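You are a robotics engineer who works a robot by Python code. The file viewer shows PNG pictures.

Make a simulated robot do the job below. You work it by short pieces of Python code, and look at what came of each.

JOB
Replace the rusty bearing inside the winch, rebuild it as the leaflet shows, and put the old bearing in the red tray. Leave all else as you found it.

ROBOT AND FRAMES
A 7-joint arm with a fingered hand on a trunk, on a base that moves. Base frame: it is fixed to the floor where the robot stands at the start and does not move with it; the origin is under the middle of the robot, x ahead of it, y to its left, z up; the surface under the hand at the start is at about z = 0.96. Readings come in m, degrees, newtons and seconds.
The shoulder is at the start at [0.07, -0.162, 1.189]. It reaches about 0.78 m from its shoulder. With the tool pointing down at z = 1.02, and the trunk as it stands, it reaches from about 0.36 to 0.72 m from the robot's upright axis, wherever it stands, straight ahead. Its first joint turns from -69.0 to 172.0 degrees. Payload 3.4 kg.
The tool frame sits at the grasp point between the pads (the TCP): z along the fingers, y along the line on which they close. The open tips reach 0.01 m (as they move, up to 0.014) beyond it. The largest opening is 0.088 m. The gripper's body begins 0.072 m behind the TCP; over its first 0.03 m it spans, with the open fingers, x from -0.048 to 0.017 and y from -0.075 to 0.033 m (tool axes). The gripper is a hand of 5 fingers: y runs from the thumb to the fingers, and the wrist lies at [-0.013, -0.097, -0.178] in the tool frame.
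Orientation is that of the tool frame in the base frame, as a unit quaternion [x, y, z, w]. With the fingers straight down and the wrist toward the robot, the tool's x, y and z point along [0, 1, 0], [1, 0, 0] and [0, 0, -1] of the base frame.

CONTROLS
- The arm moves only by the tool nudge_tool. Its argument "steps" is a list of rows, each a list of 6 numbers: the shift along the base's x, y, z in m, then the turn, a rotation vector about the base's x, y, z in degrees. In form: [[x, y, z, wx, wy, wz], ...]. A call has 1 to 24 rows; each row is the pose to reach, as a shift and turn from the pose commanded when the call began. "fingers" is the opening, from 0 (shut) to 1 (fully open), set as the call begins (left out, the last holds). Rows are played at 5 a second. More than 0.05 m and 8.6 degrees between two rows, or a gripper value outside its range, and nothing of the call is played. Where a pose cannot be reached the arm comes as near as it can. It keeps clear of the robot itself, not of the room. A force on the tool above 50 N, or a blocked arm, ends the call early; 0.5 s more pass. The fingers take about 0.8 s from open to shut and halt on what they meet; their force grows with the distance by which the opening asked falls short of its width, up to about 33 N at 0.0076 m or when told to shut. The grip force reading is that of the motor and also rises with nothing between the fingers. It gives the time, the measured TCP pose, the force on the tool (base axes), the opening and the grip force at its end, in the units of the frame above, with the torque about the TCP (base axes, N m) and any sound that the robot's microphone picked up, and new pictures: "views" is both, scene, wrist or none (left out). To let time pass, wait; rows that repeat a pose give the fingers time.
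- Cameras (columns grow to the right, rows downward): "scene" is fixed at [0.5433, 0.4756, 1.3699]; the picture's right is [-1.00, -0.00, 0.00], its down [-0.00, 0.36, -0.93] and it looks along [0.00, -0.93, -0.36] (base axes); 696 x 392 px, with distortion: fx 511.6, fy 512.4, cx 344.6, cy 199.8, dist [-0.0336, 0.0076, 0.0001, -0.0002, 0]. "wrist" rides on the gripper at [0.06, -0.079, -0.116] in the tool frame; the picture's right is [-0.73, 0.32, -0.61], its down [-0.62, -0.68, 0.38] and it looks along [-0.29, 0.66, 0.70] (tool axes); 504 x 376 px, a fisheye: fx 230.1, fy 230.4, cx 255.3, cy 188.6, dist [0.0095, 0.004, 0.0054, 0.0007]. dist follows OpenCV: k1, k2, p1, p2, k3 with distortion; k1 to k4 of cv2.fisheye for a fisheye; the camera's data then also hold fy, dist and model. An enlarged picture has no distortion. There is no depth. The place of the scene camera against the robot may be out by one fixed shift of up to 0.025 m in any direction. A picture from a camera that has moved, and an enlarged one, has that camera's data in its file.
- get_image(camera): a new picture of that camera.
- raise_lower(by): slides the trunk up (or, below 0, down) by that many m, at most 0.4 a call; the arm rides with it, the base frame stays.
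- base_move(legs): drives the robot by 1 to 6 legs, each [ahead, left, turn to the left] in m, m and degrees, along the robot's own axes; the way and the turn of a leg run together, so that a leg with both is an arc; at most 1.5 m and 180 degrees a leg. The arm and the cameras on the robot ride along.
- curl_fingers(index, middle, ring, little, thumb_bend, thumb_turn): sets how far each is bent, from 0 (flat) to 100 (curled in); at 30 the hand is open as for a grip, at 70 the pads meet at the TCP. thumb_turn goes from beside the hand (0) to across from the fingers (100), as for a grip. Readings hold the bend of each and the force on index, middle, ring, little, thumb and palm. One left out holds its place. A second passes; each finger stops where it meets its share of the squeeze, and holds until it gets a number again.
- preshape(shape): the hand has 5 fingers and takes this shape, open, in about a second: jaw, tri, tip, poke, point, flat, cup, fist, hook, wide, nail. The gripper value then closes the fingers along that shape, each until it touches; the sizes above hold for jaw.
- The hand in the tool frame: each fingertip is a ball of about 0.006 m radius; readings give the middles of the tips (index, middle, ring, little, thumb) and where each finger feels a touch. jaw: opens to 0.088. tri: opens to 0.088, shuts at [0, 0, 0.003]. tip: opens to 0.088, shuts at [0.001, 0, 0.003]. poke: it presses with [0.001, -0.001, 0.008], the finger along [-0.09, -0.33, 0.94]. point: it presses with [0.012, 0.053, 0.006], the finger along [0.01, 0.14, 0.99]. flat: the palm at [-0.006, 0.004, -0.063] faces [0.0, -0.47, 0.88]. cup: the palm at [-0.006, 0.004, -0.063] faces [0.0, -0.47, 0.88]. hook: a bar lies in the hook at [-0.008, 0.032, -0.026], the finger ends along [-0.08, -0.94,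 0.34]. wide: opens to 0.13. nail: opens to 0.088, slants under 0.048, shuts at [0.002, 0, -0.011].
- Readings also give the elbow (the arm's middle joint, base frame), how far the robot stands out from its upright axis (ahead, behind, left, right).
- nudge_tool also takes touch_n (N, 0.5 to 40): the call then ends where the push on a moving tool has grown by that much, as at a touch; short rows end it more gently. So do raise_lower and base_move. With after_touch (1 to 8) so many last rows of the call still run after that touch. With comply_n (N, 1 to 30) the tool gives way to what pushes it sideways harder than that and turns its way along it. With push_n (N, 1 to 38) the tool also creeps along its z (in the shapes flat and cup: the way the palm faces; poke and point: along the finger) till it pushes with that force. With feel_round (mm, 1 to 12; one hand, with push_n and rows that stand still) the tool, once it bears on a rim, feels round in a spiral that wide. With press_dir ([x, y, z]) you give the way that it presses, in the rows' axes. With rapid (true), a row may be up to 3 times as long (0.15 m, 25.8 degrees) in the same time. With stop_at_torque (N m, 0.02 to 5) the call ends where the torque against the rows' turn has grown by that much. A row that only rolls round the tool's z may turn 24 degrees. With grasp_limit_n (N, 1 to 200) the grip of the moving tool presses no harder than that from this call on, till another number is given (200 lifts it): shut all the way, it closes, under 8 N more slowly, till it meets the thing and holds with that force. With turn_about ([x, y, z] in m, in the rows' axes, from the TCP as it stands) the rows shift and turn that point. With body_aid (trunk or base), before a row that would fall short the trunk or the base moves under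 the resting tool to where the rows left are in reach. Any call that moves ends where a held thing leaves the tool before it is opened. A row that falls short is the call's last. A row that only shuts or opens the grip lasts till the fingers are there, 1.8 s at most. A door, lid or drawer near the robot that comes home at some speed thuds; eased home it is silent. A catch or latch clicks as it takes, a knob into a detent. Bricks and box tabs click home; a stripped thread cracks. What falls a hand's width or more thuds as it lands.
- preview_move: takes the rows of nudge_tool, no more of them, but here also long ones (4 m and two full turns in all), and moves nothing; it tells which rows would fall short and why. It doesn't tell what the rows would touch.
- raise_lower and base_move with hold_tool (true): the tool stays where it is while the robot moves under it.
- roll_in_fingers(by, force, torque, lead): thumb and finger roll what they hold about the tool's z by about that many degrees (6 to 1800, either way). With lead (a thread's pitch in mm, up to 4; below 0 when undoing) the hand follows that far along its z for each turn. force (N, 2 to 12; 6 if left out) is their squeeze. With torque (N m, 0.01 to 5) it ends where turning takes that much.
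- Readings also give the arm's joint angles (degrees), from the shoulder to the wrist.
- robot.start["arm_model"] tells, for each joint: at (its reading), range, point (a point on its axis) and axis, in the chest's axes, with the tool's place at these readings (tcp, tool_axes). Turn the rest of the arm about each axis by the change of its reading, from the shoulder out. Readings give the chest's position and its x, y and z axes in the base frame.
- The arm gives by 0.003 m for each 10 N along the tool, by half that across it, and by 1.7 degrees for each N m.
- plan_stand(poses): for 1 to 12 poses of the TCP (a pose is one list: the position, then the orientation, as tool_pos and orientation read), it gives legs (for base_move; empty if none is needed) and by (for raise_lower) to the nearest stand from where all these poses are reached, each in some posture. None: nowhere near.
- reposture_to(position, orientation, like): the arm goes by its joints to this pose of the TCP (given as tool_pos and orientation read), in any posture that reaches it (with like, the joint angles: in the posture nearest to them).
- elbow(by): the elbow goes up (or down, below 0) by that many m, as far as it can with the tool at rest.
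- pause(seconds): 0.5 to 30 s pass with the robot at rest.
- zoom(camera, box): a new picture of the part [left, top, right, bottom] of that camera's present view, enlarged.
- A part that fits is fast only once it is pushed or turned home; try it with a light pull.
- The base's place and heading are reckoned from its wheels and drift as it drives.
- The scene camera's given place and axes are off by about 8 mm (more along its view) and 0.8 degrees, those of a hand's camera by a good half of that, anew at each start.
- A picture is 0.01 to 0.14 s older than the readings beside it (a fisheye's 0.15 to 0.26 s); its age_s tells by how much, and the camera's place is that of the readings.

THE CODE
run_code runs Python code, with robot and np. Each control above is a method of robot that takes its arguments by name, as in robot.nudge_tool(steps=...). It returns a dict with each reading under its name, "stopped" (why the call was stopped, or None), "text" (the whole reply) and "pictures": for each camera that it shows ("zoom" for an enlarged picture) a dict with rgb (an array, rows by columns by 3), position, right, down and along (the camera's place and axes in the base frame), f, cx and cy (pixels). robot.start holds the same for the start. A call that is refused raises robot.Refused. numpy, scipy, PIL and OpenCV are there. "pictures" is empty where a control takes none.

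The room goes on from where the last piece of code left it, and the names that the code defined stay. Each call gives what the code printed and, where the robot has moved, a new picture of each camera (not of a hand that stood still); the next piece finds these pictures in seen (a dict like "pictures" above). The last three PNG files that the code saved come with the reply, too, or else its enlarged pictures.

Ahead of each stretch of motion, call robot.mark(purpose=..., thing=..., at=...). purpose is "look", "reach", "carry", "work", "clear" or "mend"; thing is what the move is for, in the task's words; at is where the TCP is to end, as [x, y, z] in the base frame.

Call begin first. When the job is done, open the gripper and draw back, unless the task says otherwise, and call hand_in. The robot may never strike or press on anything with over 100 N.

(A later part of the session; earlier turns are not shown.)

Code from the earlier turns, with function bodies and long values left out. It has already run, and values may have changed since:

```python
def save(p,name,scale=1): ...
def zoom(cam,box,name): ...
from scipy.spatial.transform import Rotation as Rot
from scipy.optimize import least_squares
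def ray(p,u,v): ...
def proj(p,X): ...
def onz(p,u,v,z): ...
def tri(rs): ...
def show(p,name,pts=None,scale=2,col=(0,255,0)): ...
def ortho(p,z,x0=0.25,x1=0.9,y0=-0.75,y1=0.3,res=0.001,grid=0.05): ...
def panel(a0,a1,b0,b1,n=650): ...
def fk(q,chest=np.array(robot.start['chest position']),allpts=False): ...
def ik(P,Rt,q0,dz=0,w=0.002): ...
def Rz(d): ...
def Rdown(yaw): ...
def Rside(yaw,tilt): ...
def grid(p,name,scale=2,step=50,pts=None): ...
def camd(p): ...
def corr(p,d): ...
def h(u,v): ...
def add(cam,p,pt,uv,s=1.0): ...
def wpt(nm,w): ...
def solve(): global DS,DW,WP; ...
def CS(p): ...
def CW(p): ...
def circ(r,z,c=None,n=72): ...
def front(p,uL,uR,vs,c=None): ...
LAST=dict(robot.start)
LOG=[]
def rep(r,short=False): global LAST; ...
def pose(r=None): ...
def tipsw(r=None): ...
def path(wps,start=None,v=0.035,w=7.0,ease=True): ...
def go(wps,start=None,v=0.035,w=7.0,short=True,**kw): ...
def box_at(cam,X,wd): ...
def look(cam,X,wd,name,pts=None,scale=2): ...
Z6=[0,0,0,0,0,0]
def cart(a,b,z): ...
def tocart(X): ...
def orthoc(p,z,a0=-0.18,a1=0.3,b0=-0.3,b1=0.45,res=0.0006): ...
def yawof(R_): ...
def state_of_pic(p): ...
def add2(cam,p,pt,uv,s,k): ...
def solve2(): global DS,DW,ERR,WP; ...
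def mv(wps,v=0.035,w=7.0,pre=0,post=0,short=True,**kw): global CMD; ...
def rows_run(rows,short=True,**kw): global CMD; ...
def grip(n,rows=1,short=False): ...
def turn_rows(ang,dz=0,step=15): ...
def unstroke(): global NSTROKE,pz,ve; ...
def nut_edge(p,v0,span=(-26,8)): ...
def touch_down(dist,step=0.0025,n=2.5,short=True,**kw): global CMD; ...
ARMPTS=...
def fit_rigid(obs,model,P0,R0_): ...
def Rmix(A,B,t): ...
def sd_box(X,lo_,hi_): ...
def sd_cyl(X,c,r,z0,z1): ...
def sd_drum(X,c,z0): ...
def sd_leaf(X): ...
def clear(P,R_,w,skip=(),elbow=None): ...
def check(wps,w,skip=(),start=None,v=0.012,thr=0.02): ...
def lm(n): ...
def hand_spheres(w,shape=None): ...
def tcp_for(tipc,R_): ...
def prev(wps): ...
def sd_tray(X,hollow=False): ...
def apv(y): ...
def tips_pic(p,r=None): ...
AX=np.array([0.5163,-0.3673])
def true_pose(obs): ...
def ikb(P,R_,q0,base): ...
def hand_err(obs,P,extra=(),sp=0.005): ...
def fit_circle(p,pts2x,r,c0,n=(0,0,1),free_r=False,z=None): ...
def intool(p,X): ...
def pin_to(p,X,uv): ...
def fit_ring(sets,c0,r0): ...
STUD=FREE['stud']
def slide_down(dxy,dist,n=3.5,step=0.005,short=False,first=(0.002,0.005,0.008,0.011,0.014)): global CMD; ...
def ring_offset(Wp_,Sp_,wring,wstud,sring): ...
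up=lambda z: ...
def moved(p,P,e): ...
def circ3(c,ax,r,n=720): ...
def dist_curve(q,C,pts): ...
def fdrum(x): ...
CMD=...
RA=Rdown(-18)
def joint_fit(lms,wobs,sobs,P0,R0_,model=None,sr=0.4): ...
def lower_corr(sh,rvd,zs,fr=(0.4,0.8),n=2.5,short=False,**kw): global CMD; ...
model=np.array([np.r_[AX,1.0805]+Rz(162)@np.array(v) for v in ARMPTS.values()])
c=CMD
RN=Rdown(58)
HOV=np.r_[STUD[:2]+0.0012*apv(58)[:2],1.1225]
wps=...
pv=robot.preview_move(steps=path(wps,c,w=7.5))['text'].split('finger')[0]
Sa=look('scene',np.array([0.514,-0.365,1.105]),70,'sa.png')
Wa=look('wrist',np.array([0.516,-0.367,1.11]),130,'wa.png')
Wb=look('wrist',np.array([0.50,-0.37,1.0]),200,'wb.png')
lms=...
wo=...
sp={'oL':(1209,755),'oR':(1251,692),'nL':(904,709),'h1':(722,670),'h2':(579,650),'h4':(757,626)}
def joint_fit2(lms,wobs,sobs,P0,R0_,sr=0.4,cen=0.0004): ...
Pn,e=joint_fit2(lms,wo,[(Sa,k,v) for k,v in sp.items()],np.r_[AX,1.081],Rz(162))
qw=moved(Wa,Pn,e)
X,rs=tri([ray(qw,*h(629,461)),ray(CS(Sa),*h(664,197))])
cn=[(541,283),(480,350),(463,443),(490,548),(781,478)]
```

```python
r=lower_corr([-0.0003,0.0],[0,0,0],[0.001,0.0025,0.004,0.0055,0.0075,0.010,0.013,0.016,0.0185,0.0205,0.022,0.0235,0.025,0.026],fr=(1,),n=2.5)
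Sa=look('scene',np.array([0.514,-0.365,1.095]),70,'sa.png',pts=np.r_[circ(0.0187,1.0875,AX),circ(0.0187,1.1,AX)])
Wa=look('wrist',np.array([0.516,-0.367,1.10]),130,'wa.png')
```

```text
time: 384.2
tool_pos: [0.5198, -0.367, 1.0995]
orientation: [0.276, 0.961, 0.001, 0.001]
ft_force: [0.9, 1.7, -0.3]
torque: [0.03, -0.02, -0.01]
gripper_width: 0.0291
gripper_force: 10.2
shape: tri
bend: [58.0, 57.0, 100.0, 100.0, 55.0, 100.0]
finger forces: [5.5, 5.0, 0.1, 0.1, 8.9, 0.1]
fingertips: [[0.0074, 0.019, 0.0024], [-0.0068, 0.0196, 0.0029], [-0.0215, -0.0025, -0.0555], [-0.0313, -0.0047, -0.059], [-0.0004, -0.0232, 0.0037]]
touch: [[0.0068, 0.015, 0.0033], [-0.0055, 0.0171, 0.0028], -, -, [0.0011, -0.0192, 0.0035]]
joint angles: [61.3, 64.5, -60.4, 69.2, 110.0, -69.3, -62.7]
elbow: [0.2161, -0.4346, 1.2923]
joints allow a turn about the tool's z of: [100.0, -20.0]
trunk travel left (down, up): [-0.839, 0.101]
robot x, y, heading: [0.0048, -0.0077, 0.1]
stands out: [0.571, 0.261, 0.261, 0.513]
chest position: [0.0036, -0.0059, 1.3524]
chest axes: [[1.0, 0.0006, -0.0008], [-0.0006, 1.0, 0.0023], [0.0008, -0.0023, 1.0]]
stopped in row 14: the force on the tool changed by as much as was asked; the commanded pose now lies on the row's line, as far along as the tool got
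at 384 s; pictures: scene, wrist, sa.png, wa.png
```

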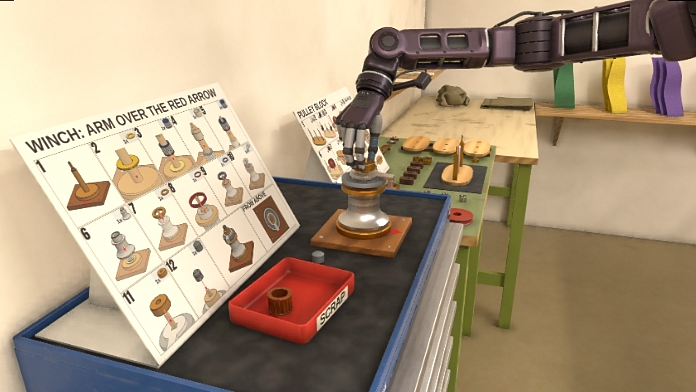

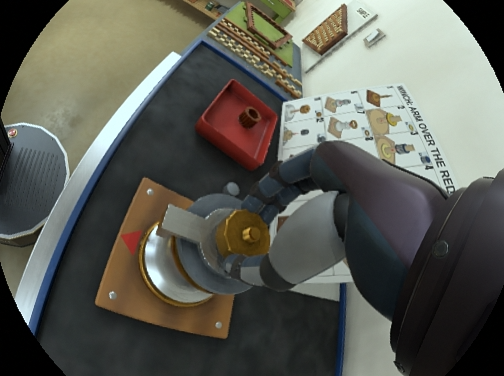

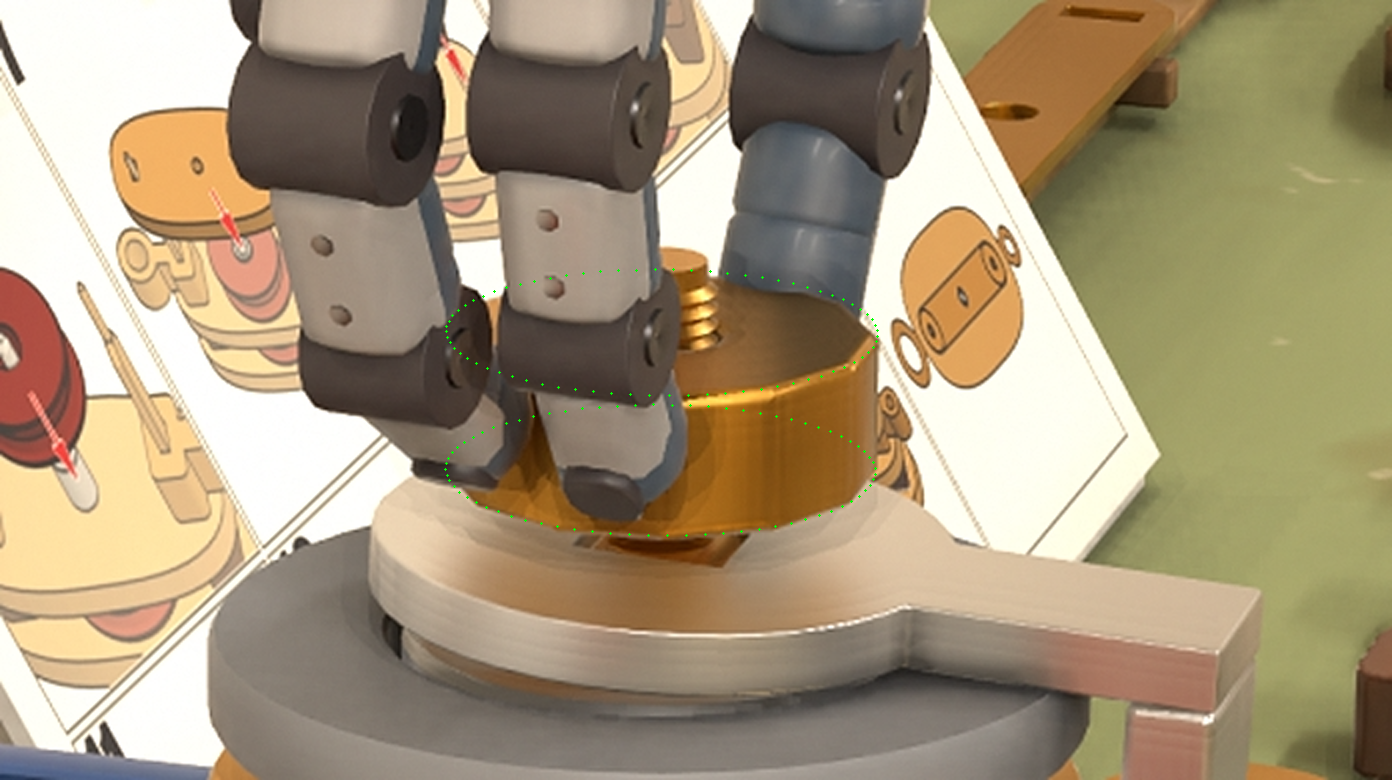

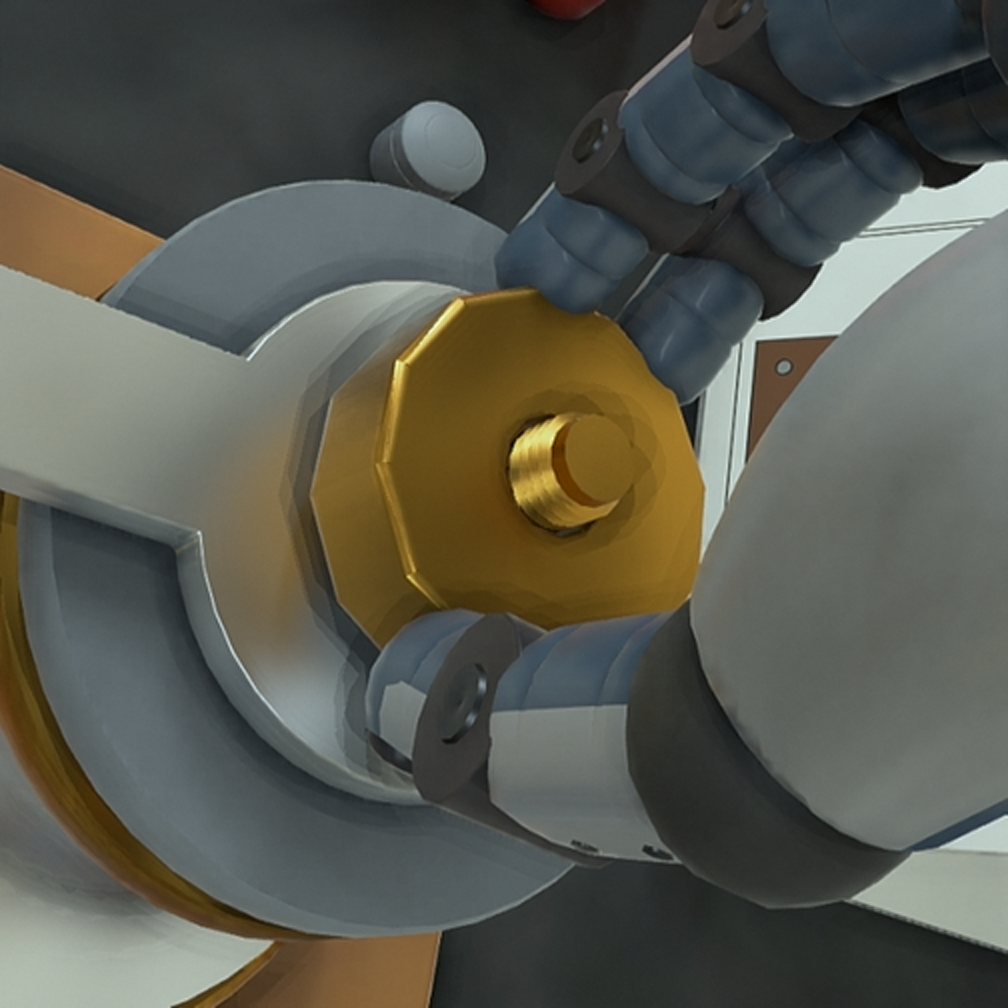

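```python
for a in (-120,-140,-160,-180):
    rows=[[float(x) for x in q] for q in turn_rows(a,step=15)]
    print(a,robot.preview_move(steps=rows)['text'].split('fingertips')[0][:420])
for y in (65,58,0,-60,-80,-100,-120):
    print(y,{k:round(v,3) for k,v in clear(np.r_[AX,1.093],Rdown(y),0.05).items() if v<0.06})
for L in LOG:
    if 135<L['time']<146: print(L['time'],L['joint angles'],L['elbow'],L['chest position'])
```

```text
-120 every row is in reach

-140 every row is in reach

-160 every row is in reach

-180 would fall short: row 12, 13 (row 12: joint 3, 6 at its end (1 is at the shoulder); short by 0.001 m and 6.0 degrees; another posture of the arm reaches the last pose; with body_aid the robot looks for a place from which the rows are in reach)

65 {'spindle': 0.017, 'arm': 0.004, 'drum': 0.009, 'stack': 0.027}
58 {'spindle': 0.017, 'arm': 0.004, 'drum': 0.009, 'stack': 0.027}
0 {'spindle': 0.017, 'arm': 0.003, 'drum': 0.009, 'stack': 0.027}
-60 {'spindle': 0.017, 'arm': 0.004, 'drum': 0.009, 'stack': 0.027}
-80 {'spindle': 0.017, 'arm': 0.004, 'drum': 0.009, 'stack': 0.027}
-100 {'spindle': 0.017, 'arm': 0.004, 'drum': 0.009, 'stack': 0.027}
-120 {'spindle': 0.017, 'arm': 0.004, 'drum': 0.009, 'stack': 0.027}
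135.8 [111.9, 59.9, -124.2, 101.4, 60.6, -81.0, 105.9] [0.2417, -0.418, 1.3431] [0.0007, -0.0035, 1.2932]
137.5 [111.8, 59.9, -124.1, 101.5, 60.6, -81.0, 105.8] [0.2417, -0.418, 1.3431] [0.0013, -0.0034, 1.2931]
140.1 [101.2, 66.2, -111.5, 69.0, 133.1, -64.2, -69.3] [0.2181, -0.4331, 1.3113] [0.0008, -0.0035, 1.2903]
143.1 [112.4, 59.9, -124.3, 101.4, 61.1, -81.1, 105.5] [0.2366, -0.4182, 1.3397] [0.0005, -0.0028, 1.2925]
at 384 s; pictures: scene, wrist
```

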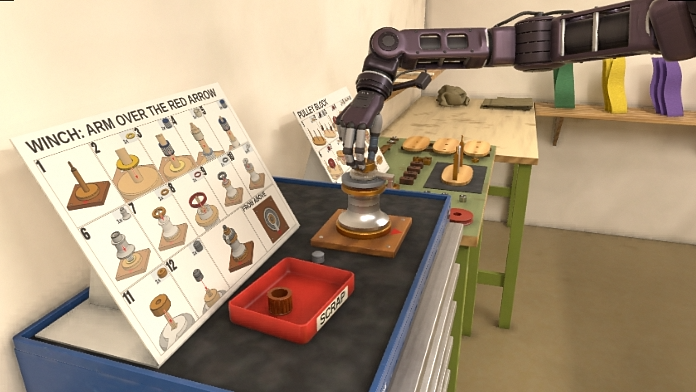

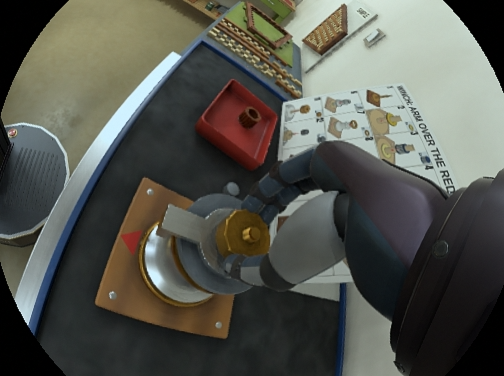

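```python
robot.mark(purpose='work',thing='brass nut',at=[0.516,-0.367,1.093])
c=CMD; off=-0.0012*apv(58)
rows=turn_rows(-150,step=8.4); print(len(rows))
r=rows_run(rows,short=False,turn_about=[float(x) for x in off],push_n=2.5,stop_at_torque=0.25)
if not r['stopped']: CMD=(np.r_[(c[0]+off-Rz(-150)@off)[:2],r['tool_pos'][2]],CMD[1])
print(CMD[0],yawof(CMD[1]))
Sa=look('scene',np.array([0.514,-0.365,1.095]),70,'sa.png',pts=np.r_[circ(0.0187,1.0875,AX),circ(0.0187,1.1,AX)])
Wa=look('wrist',np.array([0.516,-0.367,1.10]),130,'wa.png')
```

```text
19
time: 388.7
tool_pos: [0.5184, -0.37, 1.1003]
orientation: [1.0, -0.019, 0.001, -0.001]
ft_force: [-0.6, 0.8, 1.6]
torque: [-0.03, -0.01, 0.06]
gripper_width: 0.0286
gripper_force: 9.6
shape: tri
bend: [58.0, 58.0, 100.0, 100.0, 55.0, 100.0]
finger forces: [5.6, 4.2, 0.0, 0.0, 9.7, 0.0]
fingertips: [[0.0074, 0.019, 0.0024], [-0.0068, 0.0185, 0.0032], [-0.0215, -0.0025, -0.0555], [-0.0313, -0.0047, -0.059], [0.0003, -0.0234, 0.0022]]
touch: [[0.0071, 0.0162, 0.0025], [-0.0055, 0.0162, 0.0028], -, -, [0.001, -0.0188, 0.0016]]
joint angles: [108.7, 44.2, -137.2, 86.6, 77.7, -82.0, 134.7]
elbow: [0.302, -0.3666, 1.4093]
joints allow a turn about the tool's z of: [10.0, -90.0]
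trunk travel left (down, up): [-0.839, 0.101]
robot x, y, heading: [0.0047, -0.0077, 0.1]
stands out: [0.598, 0.261, 0.261, 0.442]
chest position: [0.0031, -0.0054, 1.354]
chest axes: [[1.0, 0.0005, -0.0005], [-0.0005, 1.0, 0.0018], [0.0005, -0.0018, 1.0]]
[ 0.5159 -0.3684  1.1003] -91.99999510068973
at 389 s; pictures: scene, wrist, sa.png, wa.png
```

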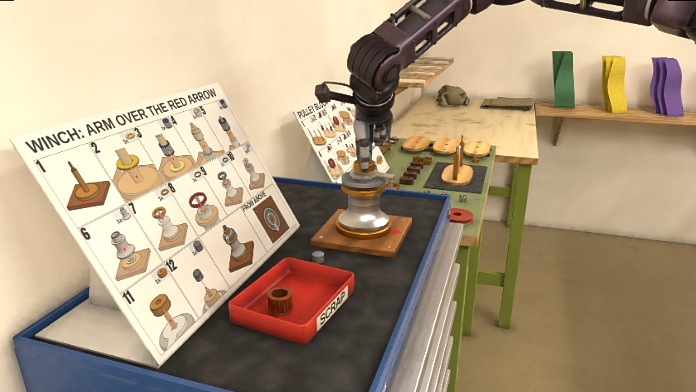

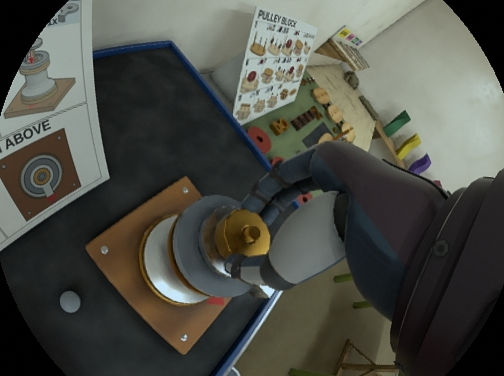

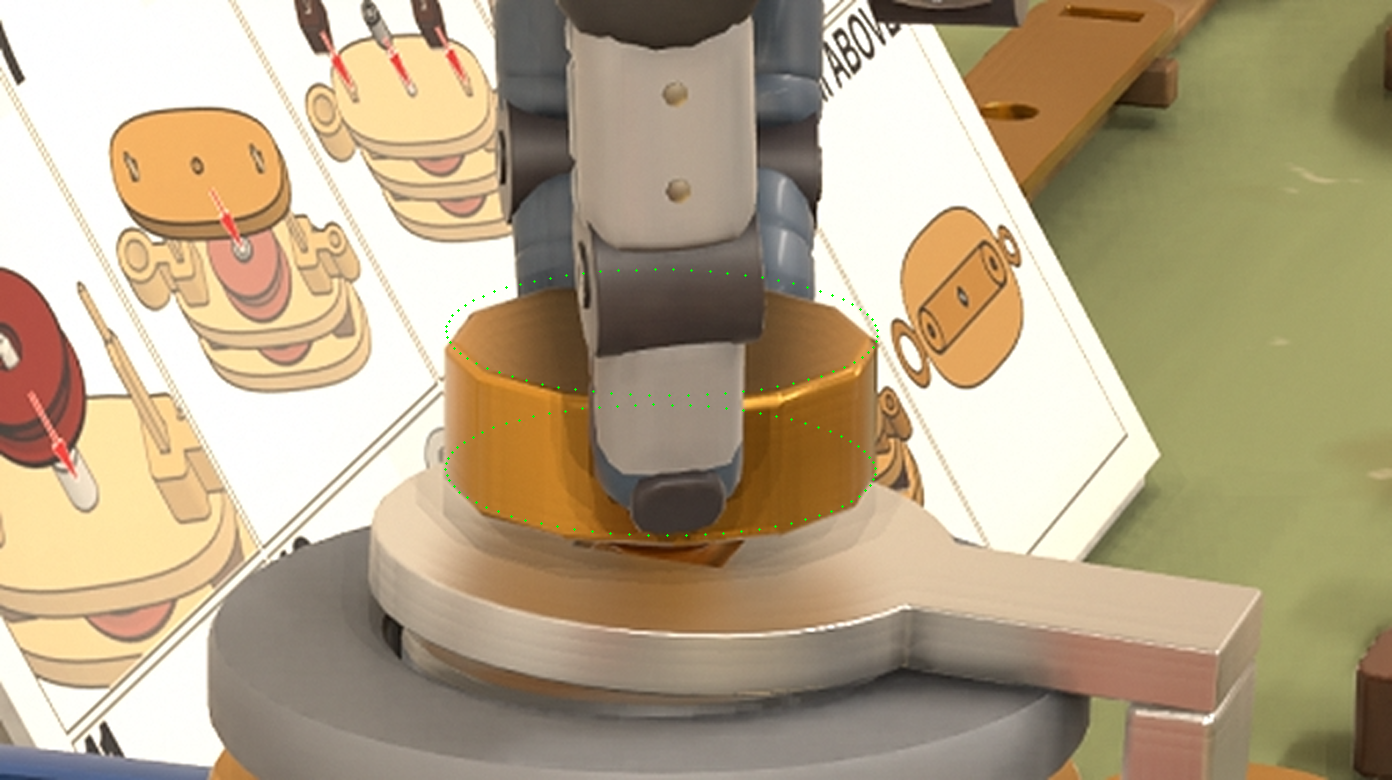

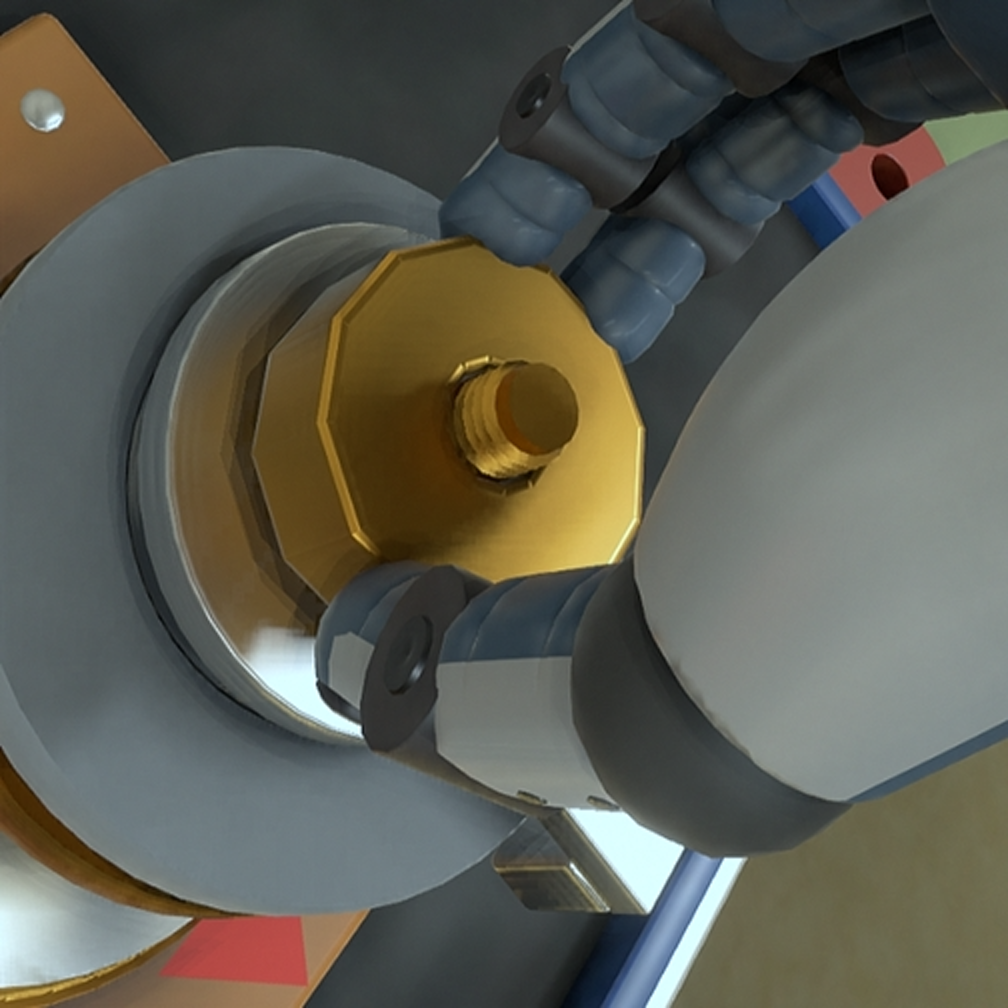

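```python
def strokes_rows(ang,sh,step):
    n=int(np.ceil((abs(ang)-16)/step)); a=np.cumsum(np.r_[8,np.full(n,(abs(ang)-16)/n),8])*np.sign(ang)
    f=np.r_[0.5,np.full(n,0.5),1.0]
    return [list(np.r_[np.array(sh)*k,0,0,x]) for x,k in zip(a,f)]
NB=1.0875-0.000625   # nut bottom
def back_stroke(ang=150):
    tgt=np.r_[STUD[:2],NB+0.0112]
    return rows_run([Z6]+strokes_rows(ang,tgt-CMD[0],20),fingers=0.58)
def fwd_stroke(ang=150,step=15,n=10,tq=0.2):
    global NB
    r=rows_run([Z6]+strokes_rows(-ang,[0,0,-0.0015*ang/360],step),fingers=0.0,grasp_limit_n=n,stop_at_torque=tq)
    if not r['stopped']: NB-=0.0015*ang/360
    return r
r=back_stroke()
Sb=look('scene',np.array([0.514,-0.365,1.095]),70,'sb.png',pts=np.r_[circ(0.0187,NB,AX),circ(0.0187,NB+0.0125,AX)])
print(LAST['fingertips'],LAST['joint angles'])
if not r['stopped']:
    r=fwd_stroke(); print(LAST['fingertips'],LAST['joint angles'],NB)
Sa=look('scene',np.array([0.514,-0.365,1.095]),70,'sa.png',pts=np.r_[circ(0.0187,NB,AX),circ(0.0187,NB+0.0125,AX)])
```

```text
t 392.1 pos [0.5194, -0.368, 1.0976] F [1.0, -0.9, 0.2] T [0.0, -0.02, -0.02] w 0.0517 ff [0.0, 0.1, 0.1, 0.0, 0.0, 0.0] stop None
[[0.0074, 0.0316, 0.0029], [-0.0069, 0.0305, 0.0029], [-0.0214, -0.0062, -0.0469], [-0.0313, -0.0072, -0.0519], [-0.0001, -0.0329, 0.0036]] [89.1, 65.8, -105.9, 68.6, 132.4, -57.0, -71.7]
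t 395.9 pos [0.5192, -0.3684, 1.0971] F [1.3, 0.0, 1.2] T [-0.04, -0.01, 0.03] w 0.0288 ff [5.1, 4.9, 0.0, 0.0, 9.0, 0.1] stop None
[[0.0079, 0.02, 0.0034], [-0.0062, 0.0192, 0.0026], [-0.0209, -0.0051, -0.055], [-0.0307, -0.0044, -0.0587], [0.0009, -0.0215, 0.0019]] [109.3, 43.5, -138.8, 86.8, 78.2, -80.8, 135.2] 1.0862499999999997
at 396 s; pictures: scene, wrist, sb.png, sa.png
```

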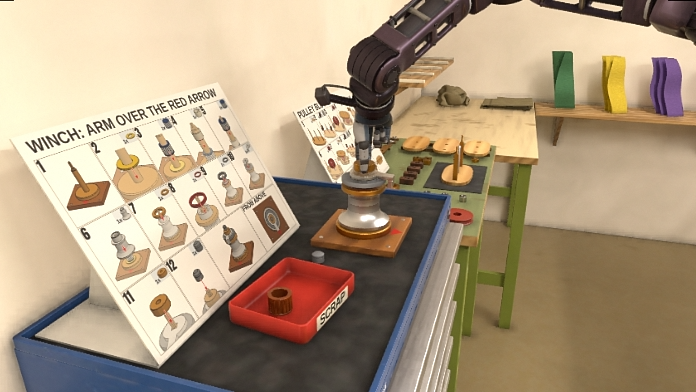

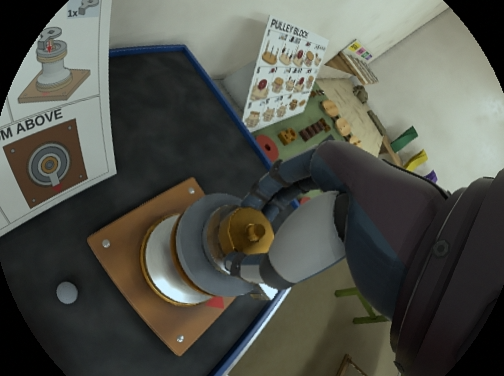

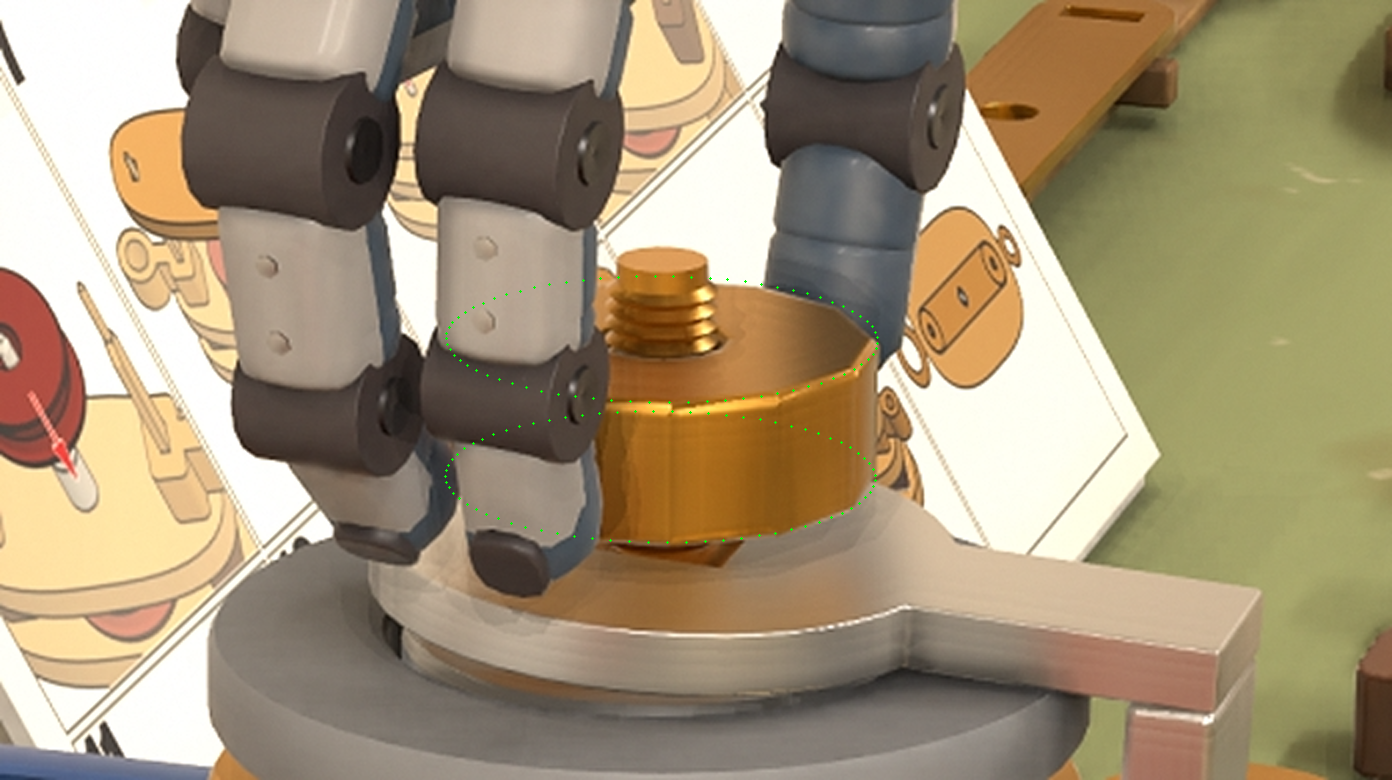

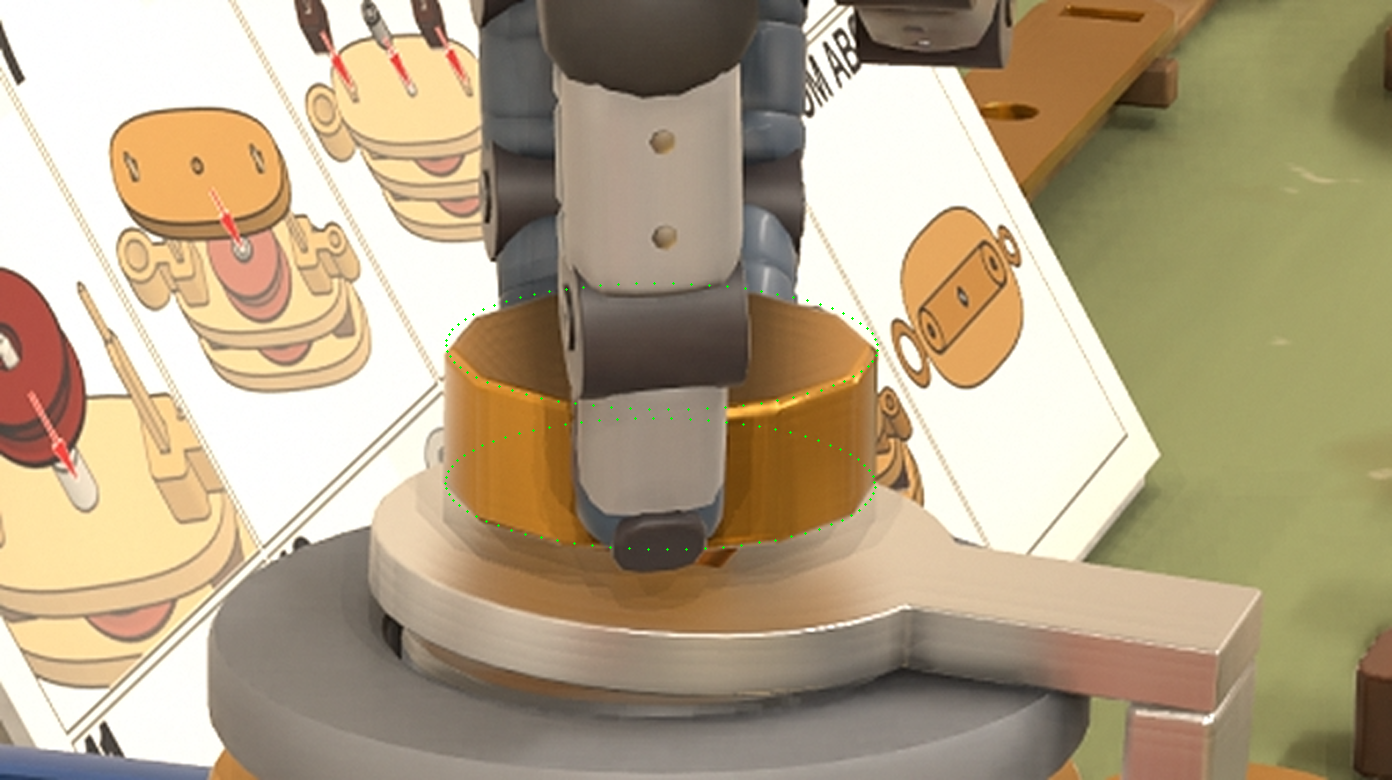

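```python
def back_stroke(ang=150,dz=0.0124):
    tgt=np.r_[STUD[:2],NB+dz]
    return rows_run([Z6]+strokes_rows(ang,tgt-CMD[0],20),fingers=0.58)
for i in range(5):
    r=back_stroke()
    if r['stopped']: break
    r=fwd_stroke()
    if r['stopped'] or r['gripper_width']<0.026: break
print(NB,yawof(CMD[1]))
Sa=look('scene',np.array([0.514,-0.365,1.095]),70,'sa.png',pts=np.r_[circ(0.0187,NB,AX),circ(0.0187,NB+0.0125,AX)])
```

```text
t 399.4 pos [0.5195, -0.3678, 1.0972] F [0.4, -0.5, 0.6] T [-0.01, -0.03, 0.01] w 0.0528 ff [0.0, 0.0, 0.0, 0.0, 0.0, 0.0] stop None
t 402.9 pos [0.5205, -0.3685, 1.0958] F [3.6, -1.1, -1.0] T [0.01, 0.02, 0.06] w 0.0284 ff [5.8, 5.5, 0.0, 0.1, 8.9, 0.1] stop None
t 406.8 pos [0.5177, -0.3686, 1.0961] F [-0.5, 0.0, -0.7] T [0.02, 0.01, -0.02] w 0.0524 ff [0.0, 0.0, 0.0, 0.0, 0.0, 0.0] stop None
t 410.6 pos [0.519, -0.3692, 1.0945] F [-2.2, -0.1, 0.2] T [-0.02, 0.02, 0.01] w 0.0288 ff [4.6, 6.1, 0.0, 0.0, 9.9, 0.0] stop None
t 414.1 pos [0.5189, -0.3662, 1.0946] F [0.4, 0.6, 0.0] T [0.0, 0.0, -0.01] w 0.0507 ff [0.0, 0.0, 0.0, 0.0, 0.1, 0.0] stop None
t 417.5 pos [0.5173, -0.3688, 1.0936] F [-3.9, -0.8, 0.3] T [-0.02, 0.0, 0.05] w 0.0291 ff [5.5, 5.5, 0.0, 0.0, 9.4, 0.0] stop None
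t 421.6 pos [0.5201, -0.3689, 1.0947] F [0.4, 0.0, 0.3] T [-0.01, -0.01, 0.0] w 0.0515 ff [0.0, 0.0, 0.0, 0.1, 0.0, 0.0] stop None
t 425.0 pos [0.5195, -0.3689, 1.0934] F [-2.2, -0.1, 0.2] T [0.0, 0.02, 0.03] w 0.0306 ff [3.9, 5.0, 0.0, 0.0, 8.8, 0.0] stop None
t 428.4 pos [0.5196, -0.3681, 1.0946] F [0.2, 0.6, 0.0] T [-0.02, -0.01, 0.03] w 0.0499 ff [0.0, 0.1, 0.1, 0.0, 0.0, 0.0] stop None
t 431.9 pos [0.5195, -0.3693, 1.0936] F [0.9, 0.3, -0.7] T [0.0, 0.03, 0.05] w 0.0305 ff [4.3, 4.8, 0.0, 0.0, 8.7, 0.0] stop None
1.0831249999999992 -91.99999510068973
at 432 s; pictures: scene, wrist, sa.png
```

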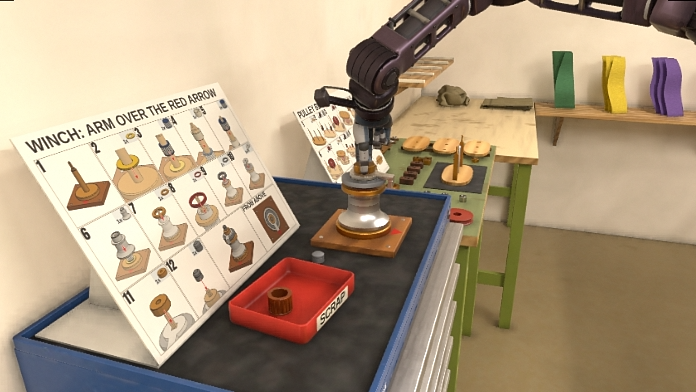

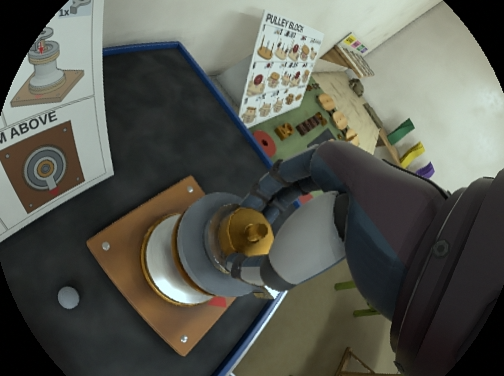

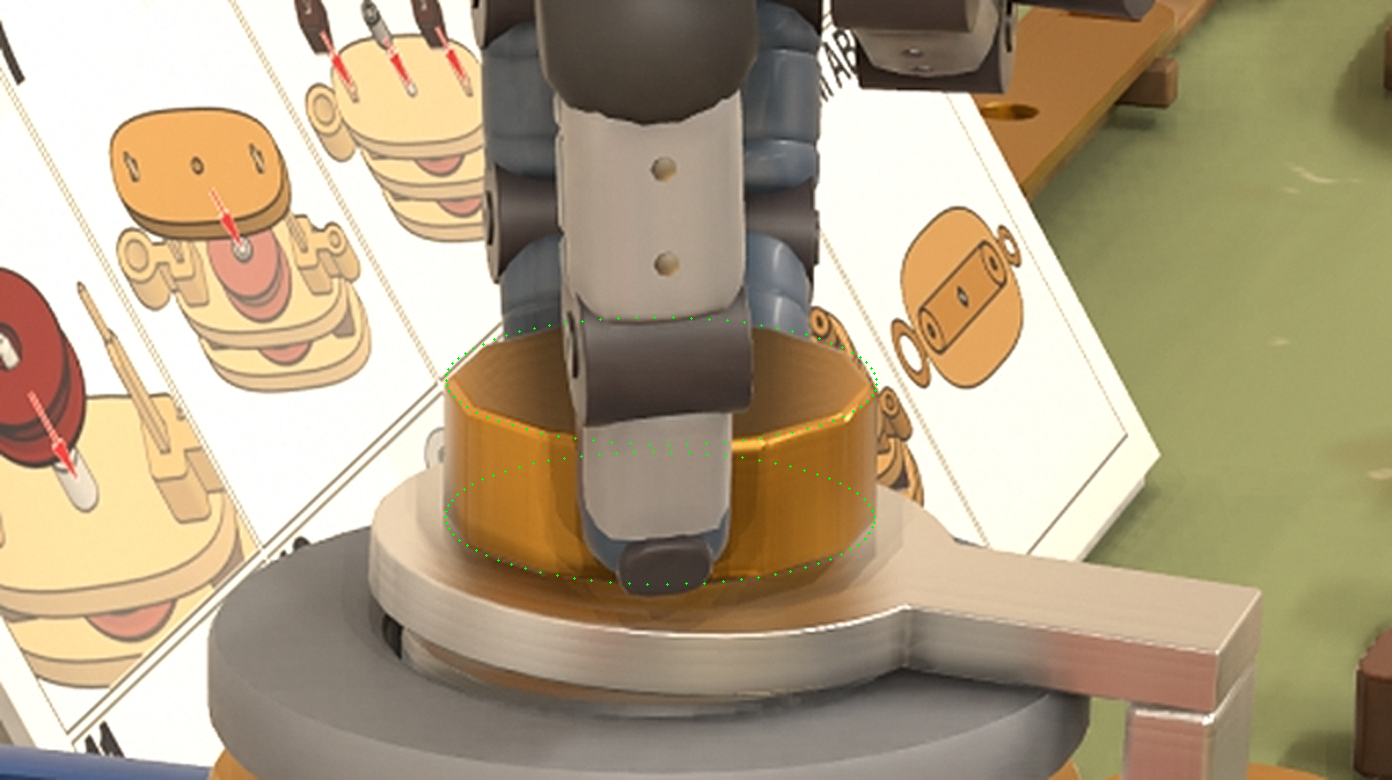

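```python
for i in range(2):
    r=back_stroke(dz=0.0127)
    if r['stopped']: break
    r=fwd_stroke(step=13)
    if r['stopped'] or r['gripper_width']<0.026: break
print(NB,yawof(CMD[1]))
Sa=look('scene',np.array([0.514,-0.365,1.095]),70,'sa.png',pts=np.r_[circ(0.0187,NB,AX),circ(0.0187,NB+0.0125,AX),model])
```

```text
t 435.4 pos [0.5197, -0.3674, 1.0937] F [-0.9, -0.2, 0.4] T [0.03, 0.02, 0.05] w 0.0497 ff [0.0, 0.0, 0.0, 0.1, 0.0, 0.1] stop None
t 439.8 pos [0.52, -0.3701, 1.0941] F [1.2, -1.8, 0.3] T [-0.03, -0.01, -0.01] w 0.0288 ff [3.8, 4.3, 0.1, 0.1, 5.6, 0.1] stop None
t 443.4 pos [0.518, -0.3681, 1.094] F [0.2, 0.4, -0.3] T [0.01, 0.02, -0.03] w 0.0522 ff [0.1, 0.0, 0.0, 0.0, 0.1, 0.1] stop None
t 447.4 pos [0.5177, -0.3691, 1.0935] F [-1.1, -2.4, 0.1] T [0.01, 0.0, 0.04] w 0.0271 ff [6.2, 5.4, 0.0, 0.0, 8.8, 0.0] stop None
1.081874999999999 -91.99999510068977
at 447 s; pictures: scene, wrist, sa.png
```

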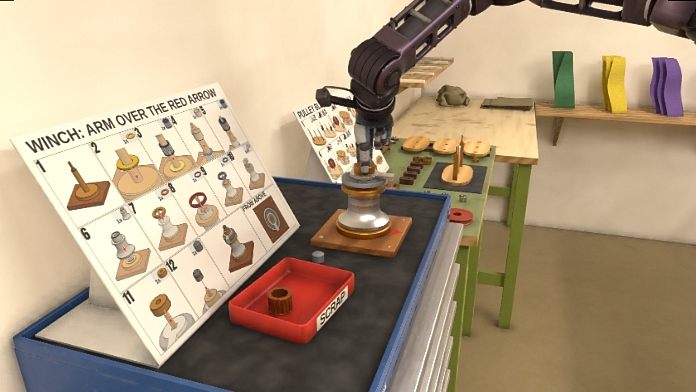

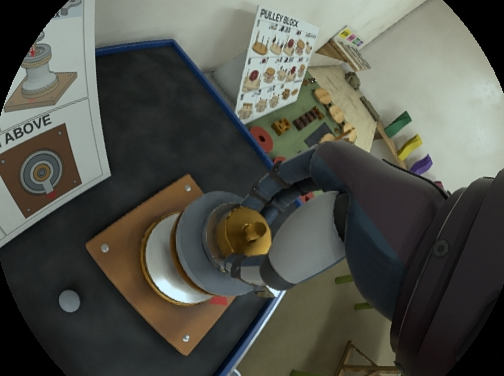

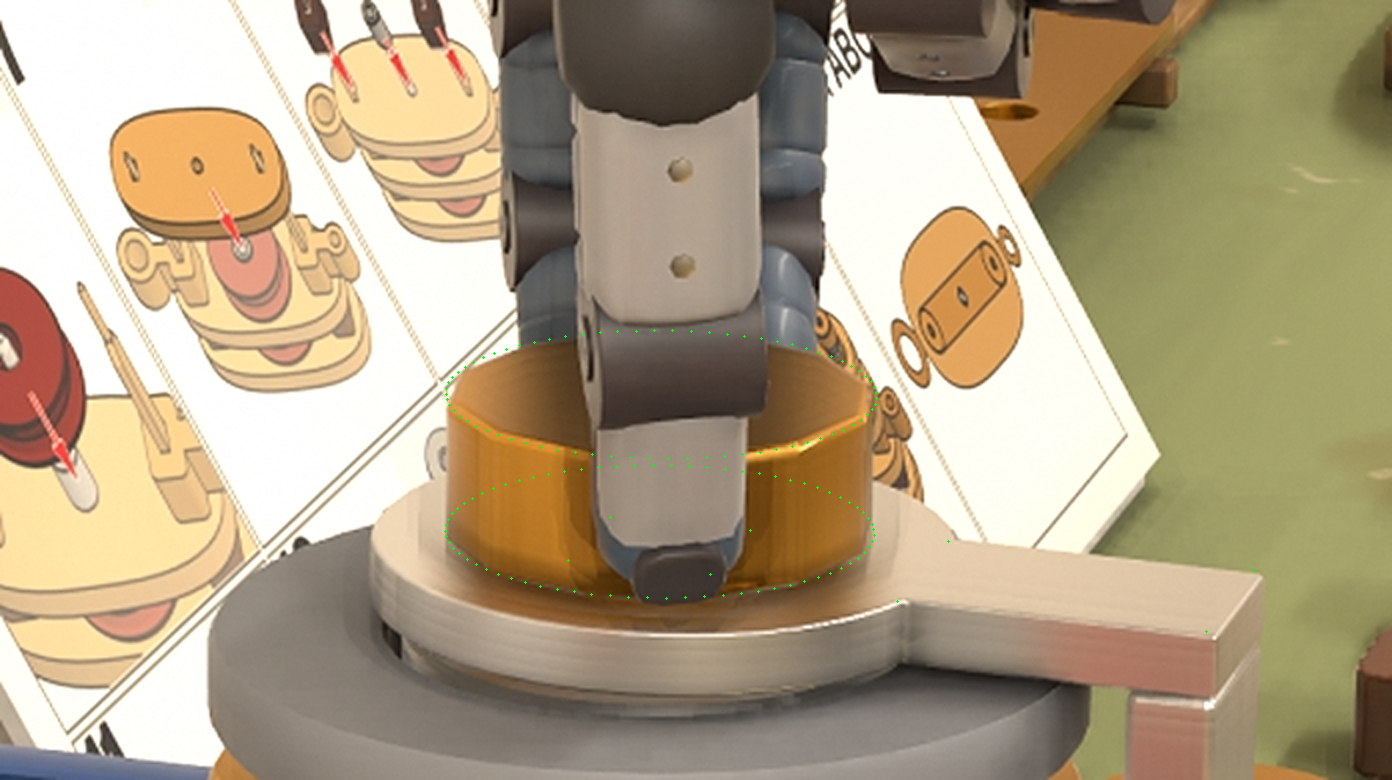

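```python
for i in range(2):
    r=back_stroke(dz=0.0125)
    if r['stopped']: break
    r=fwd_stroke(step=8.4,n=14,tq=0.22)
    if r['stopped'] or r['gripper_width']<0.024: break
print(LAST['text']); print(NB,yawof(CMD[1]))
Sa=look('scene',np.array([0.514,-0.365,1.095]),70,'sa.png',pts=np.r_[circ(0.0187,1.081,AX),circ(0.0187,1.0935,AX),model])
Wa=look('wrist',np.array([0.516,-0.367,1.09]),130,'wa.png')
```

```text
t 451.5 pos [0.5198, -0.3689, 1.0934] F [-0.4, -0.2, 0.6] T [0.02, 0.06, -0.02] w 0.0519 ff [0.0, 0.0, 0.0, 0.0, 0.0, 0.0] stop None
t 456.8 pos [0.5185, -0.3692, 1.0919] F [-2.1, 0.8, 0.2] T [-0.02, 0.0, 0.07] w 0.027 ff [6.8, 6.0, 0.1, 0.1, 14.1, 0.0] stop None
t 460.2 pos [0.5196, -0.3701, 1.092] F [-0.6, 0.2, -0.2] T [-0.02, -0.01, 0.01] w 0.052 ff [0.0, 0.1, 0.0, 0.0, 0.0, 0.0] stop None
t 464.0 pos [0.5207, -0.3716, 1.092] F [0.9, -3.9, -0.1] T [0.05, 0.04, 0.25] w 0.0268 ff [9.2, 5.2, 0.0, 0.0, 15.5, 0.0] stop stopped in row 8: the torque grew by the amount asked; the commanded pose is now the measured one
time: 464.0
tool_pos: [0.5207, -0.3716, 1.092]
orientation: [0.635, 0.772, 0.005, 0.002]
ft_force: [0.9, -3.9, -0.1]
torque: [0.05, 0.04, 0.25]
gripper_width: 0.0268
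gripper_force: 14.0
shape: tri
bend: [57.0, 59.0, 100.0, 100.0, 60.0, 100.0]
finger forces: [9.2, 5.2, 0.0, 0.0, 15.5, 0.0]
fingertips: [[0.0078, 0.0204, 0.0028], [-0.0079, 0.0171, 0.0023], [-0.0213, -0.0043, -0.0545], [-0.0311, -0.0047, -0.0584], [-0.003, -0.0216, 0.0013]]
touch: [[0.0069, 0.0169, 0.0035], [-0.0061, 0.0155, 0.0027], -, -, [-0.0019, -0.0164, 0.0023]]
joint angles: [95.7, 74.2, -114.3, 94.1, 81.1, -34.2, 14.2]
elbow: [0.1848, -0.4549, 1.3543]
joints allow a turn about the tool's z of: [120.0, 0.0]
trunk travel left (down, up): [-0.841, 0.099]
robot x, y, heading: [0.0048, -0.0077, 0.1]
stands out: [0.569, 0.261, 0.261, 0.519]
chest position: [0.0039, -0.0075, 1.3552]
chest axes: [[1.0, 0.0005, -0.0008], [-0.0005, 1.0, 0.0035], [0.0008, -0.0035, 1.0]]
stopped in row 8: the torque grew by the amount asked; the commanded pose is now the measured one
1.081249999999999 11.121790094230118
at 464 s; pictures: scene, wrist, sa.png, wa.png
```

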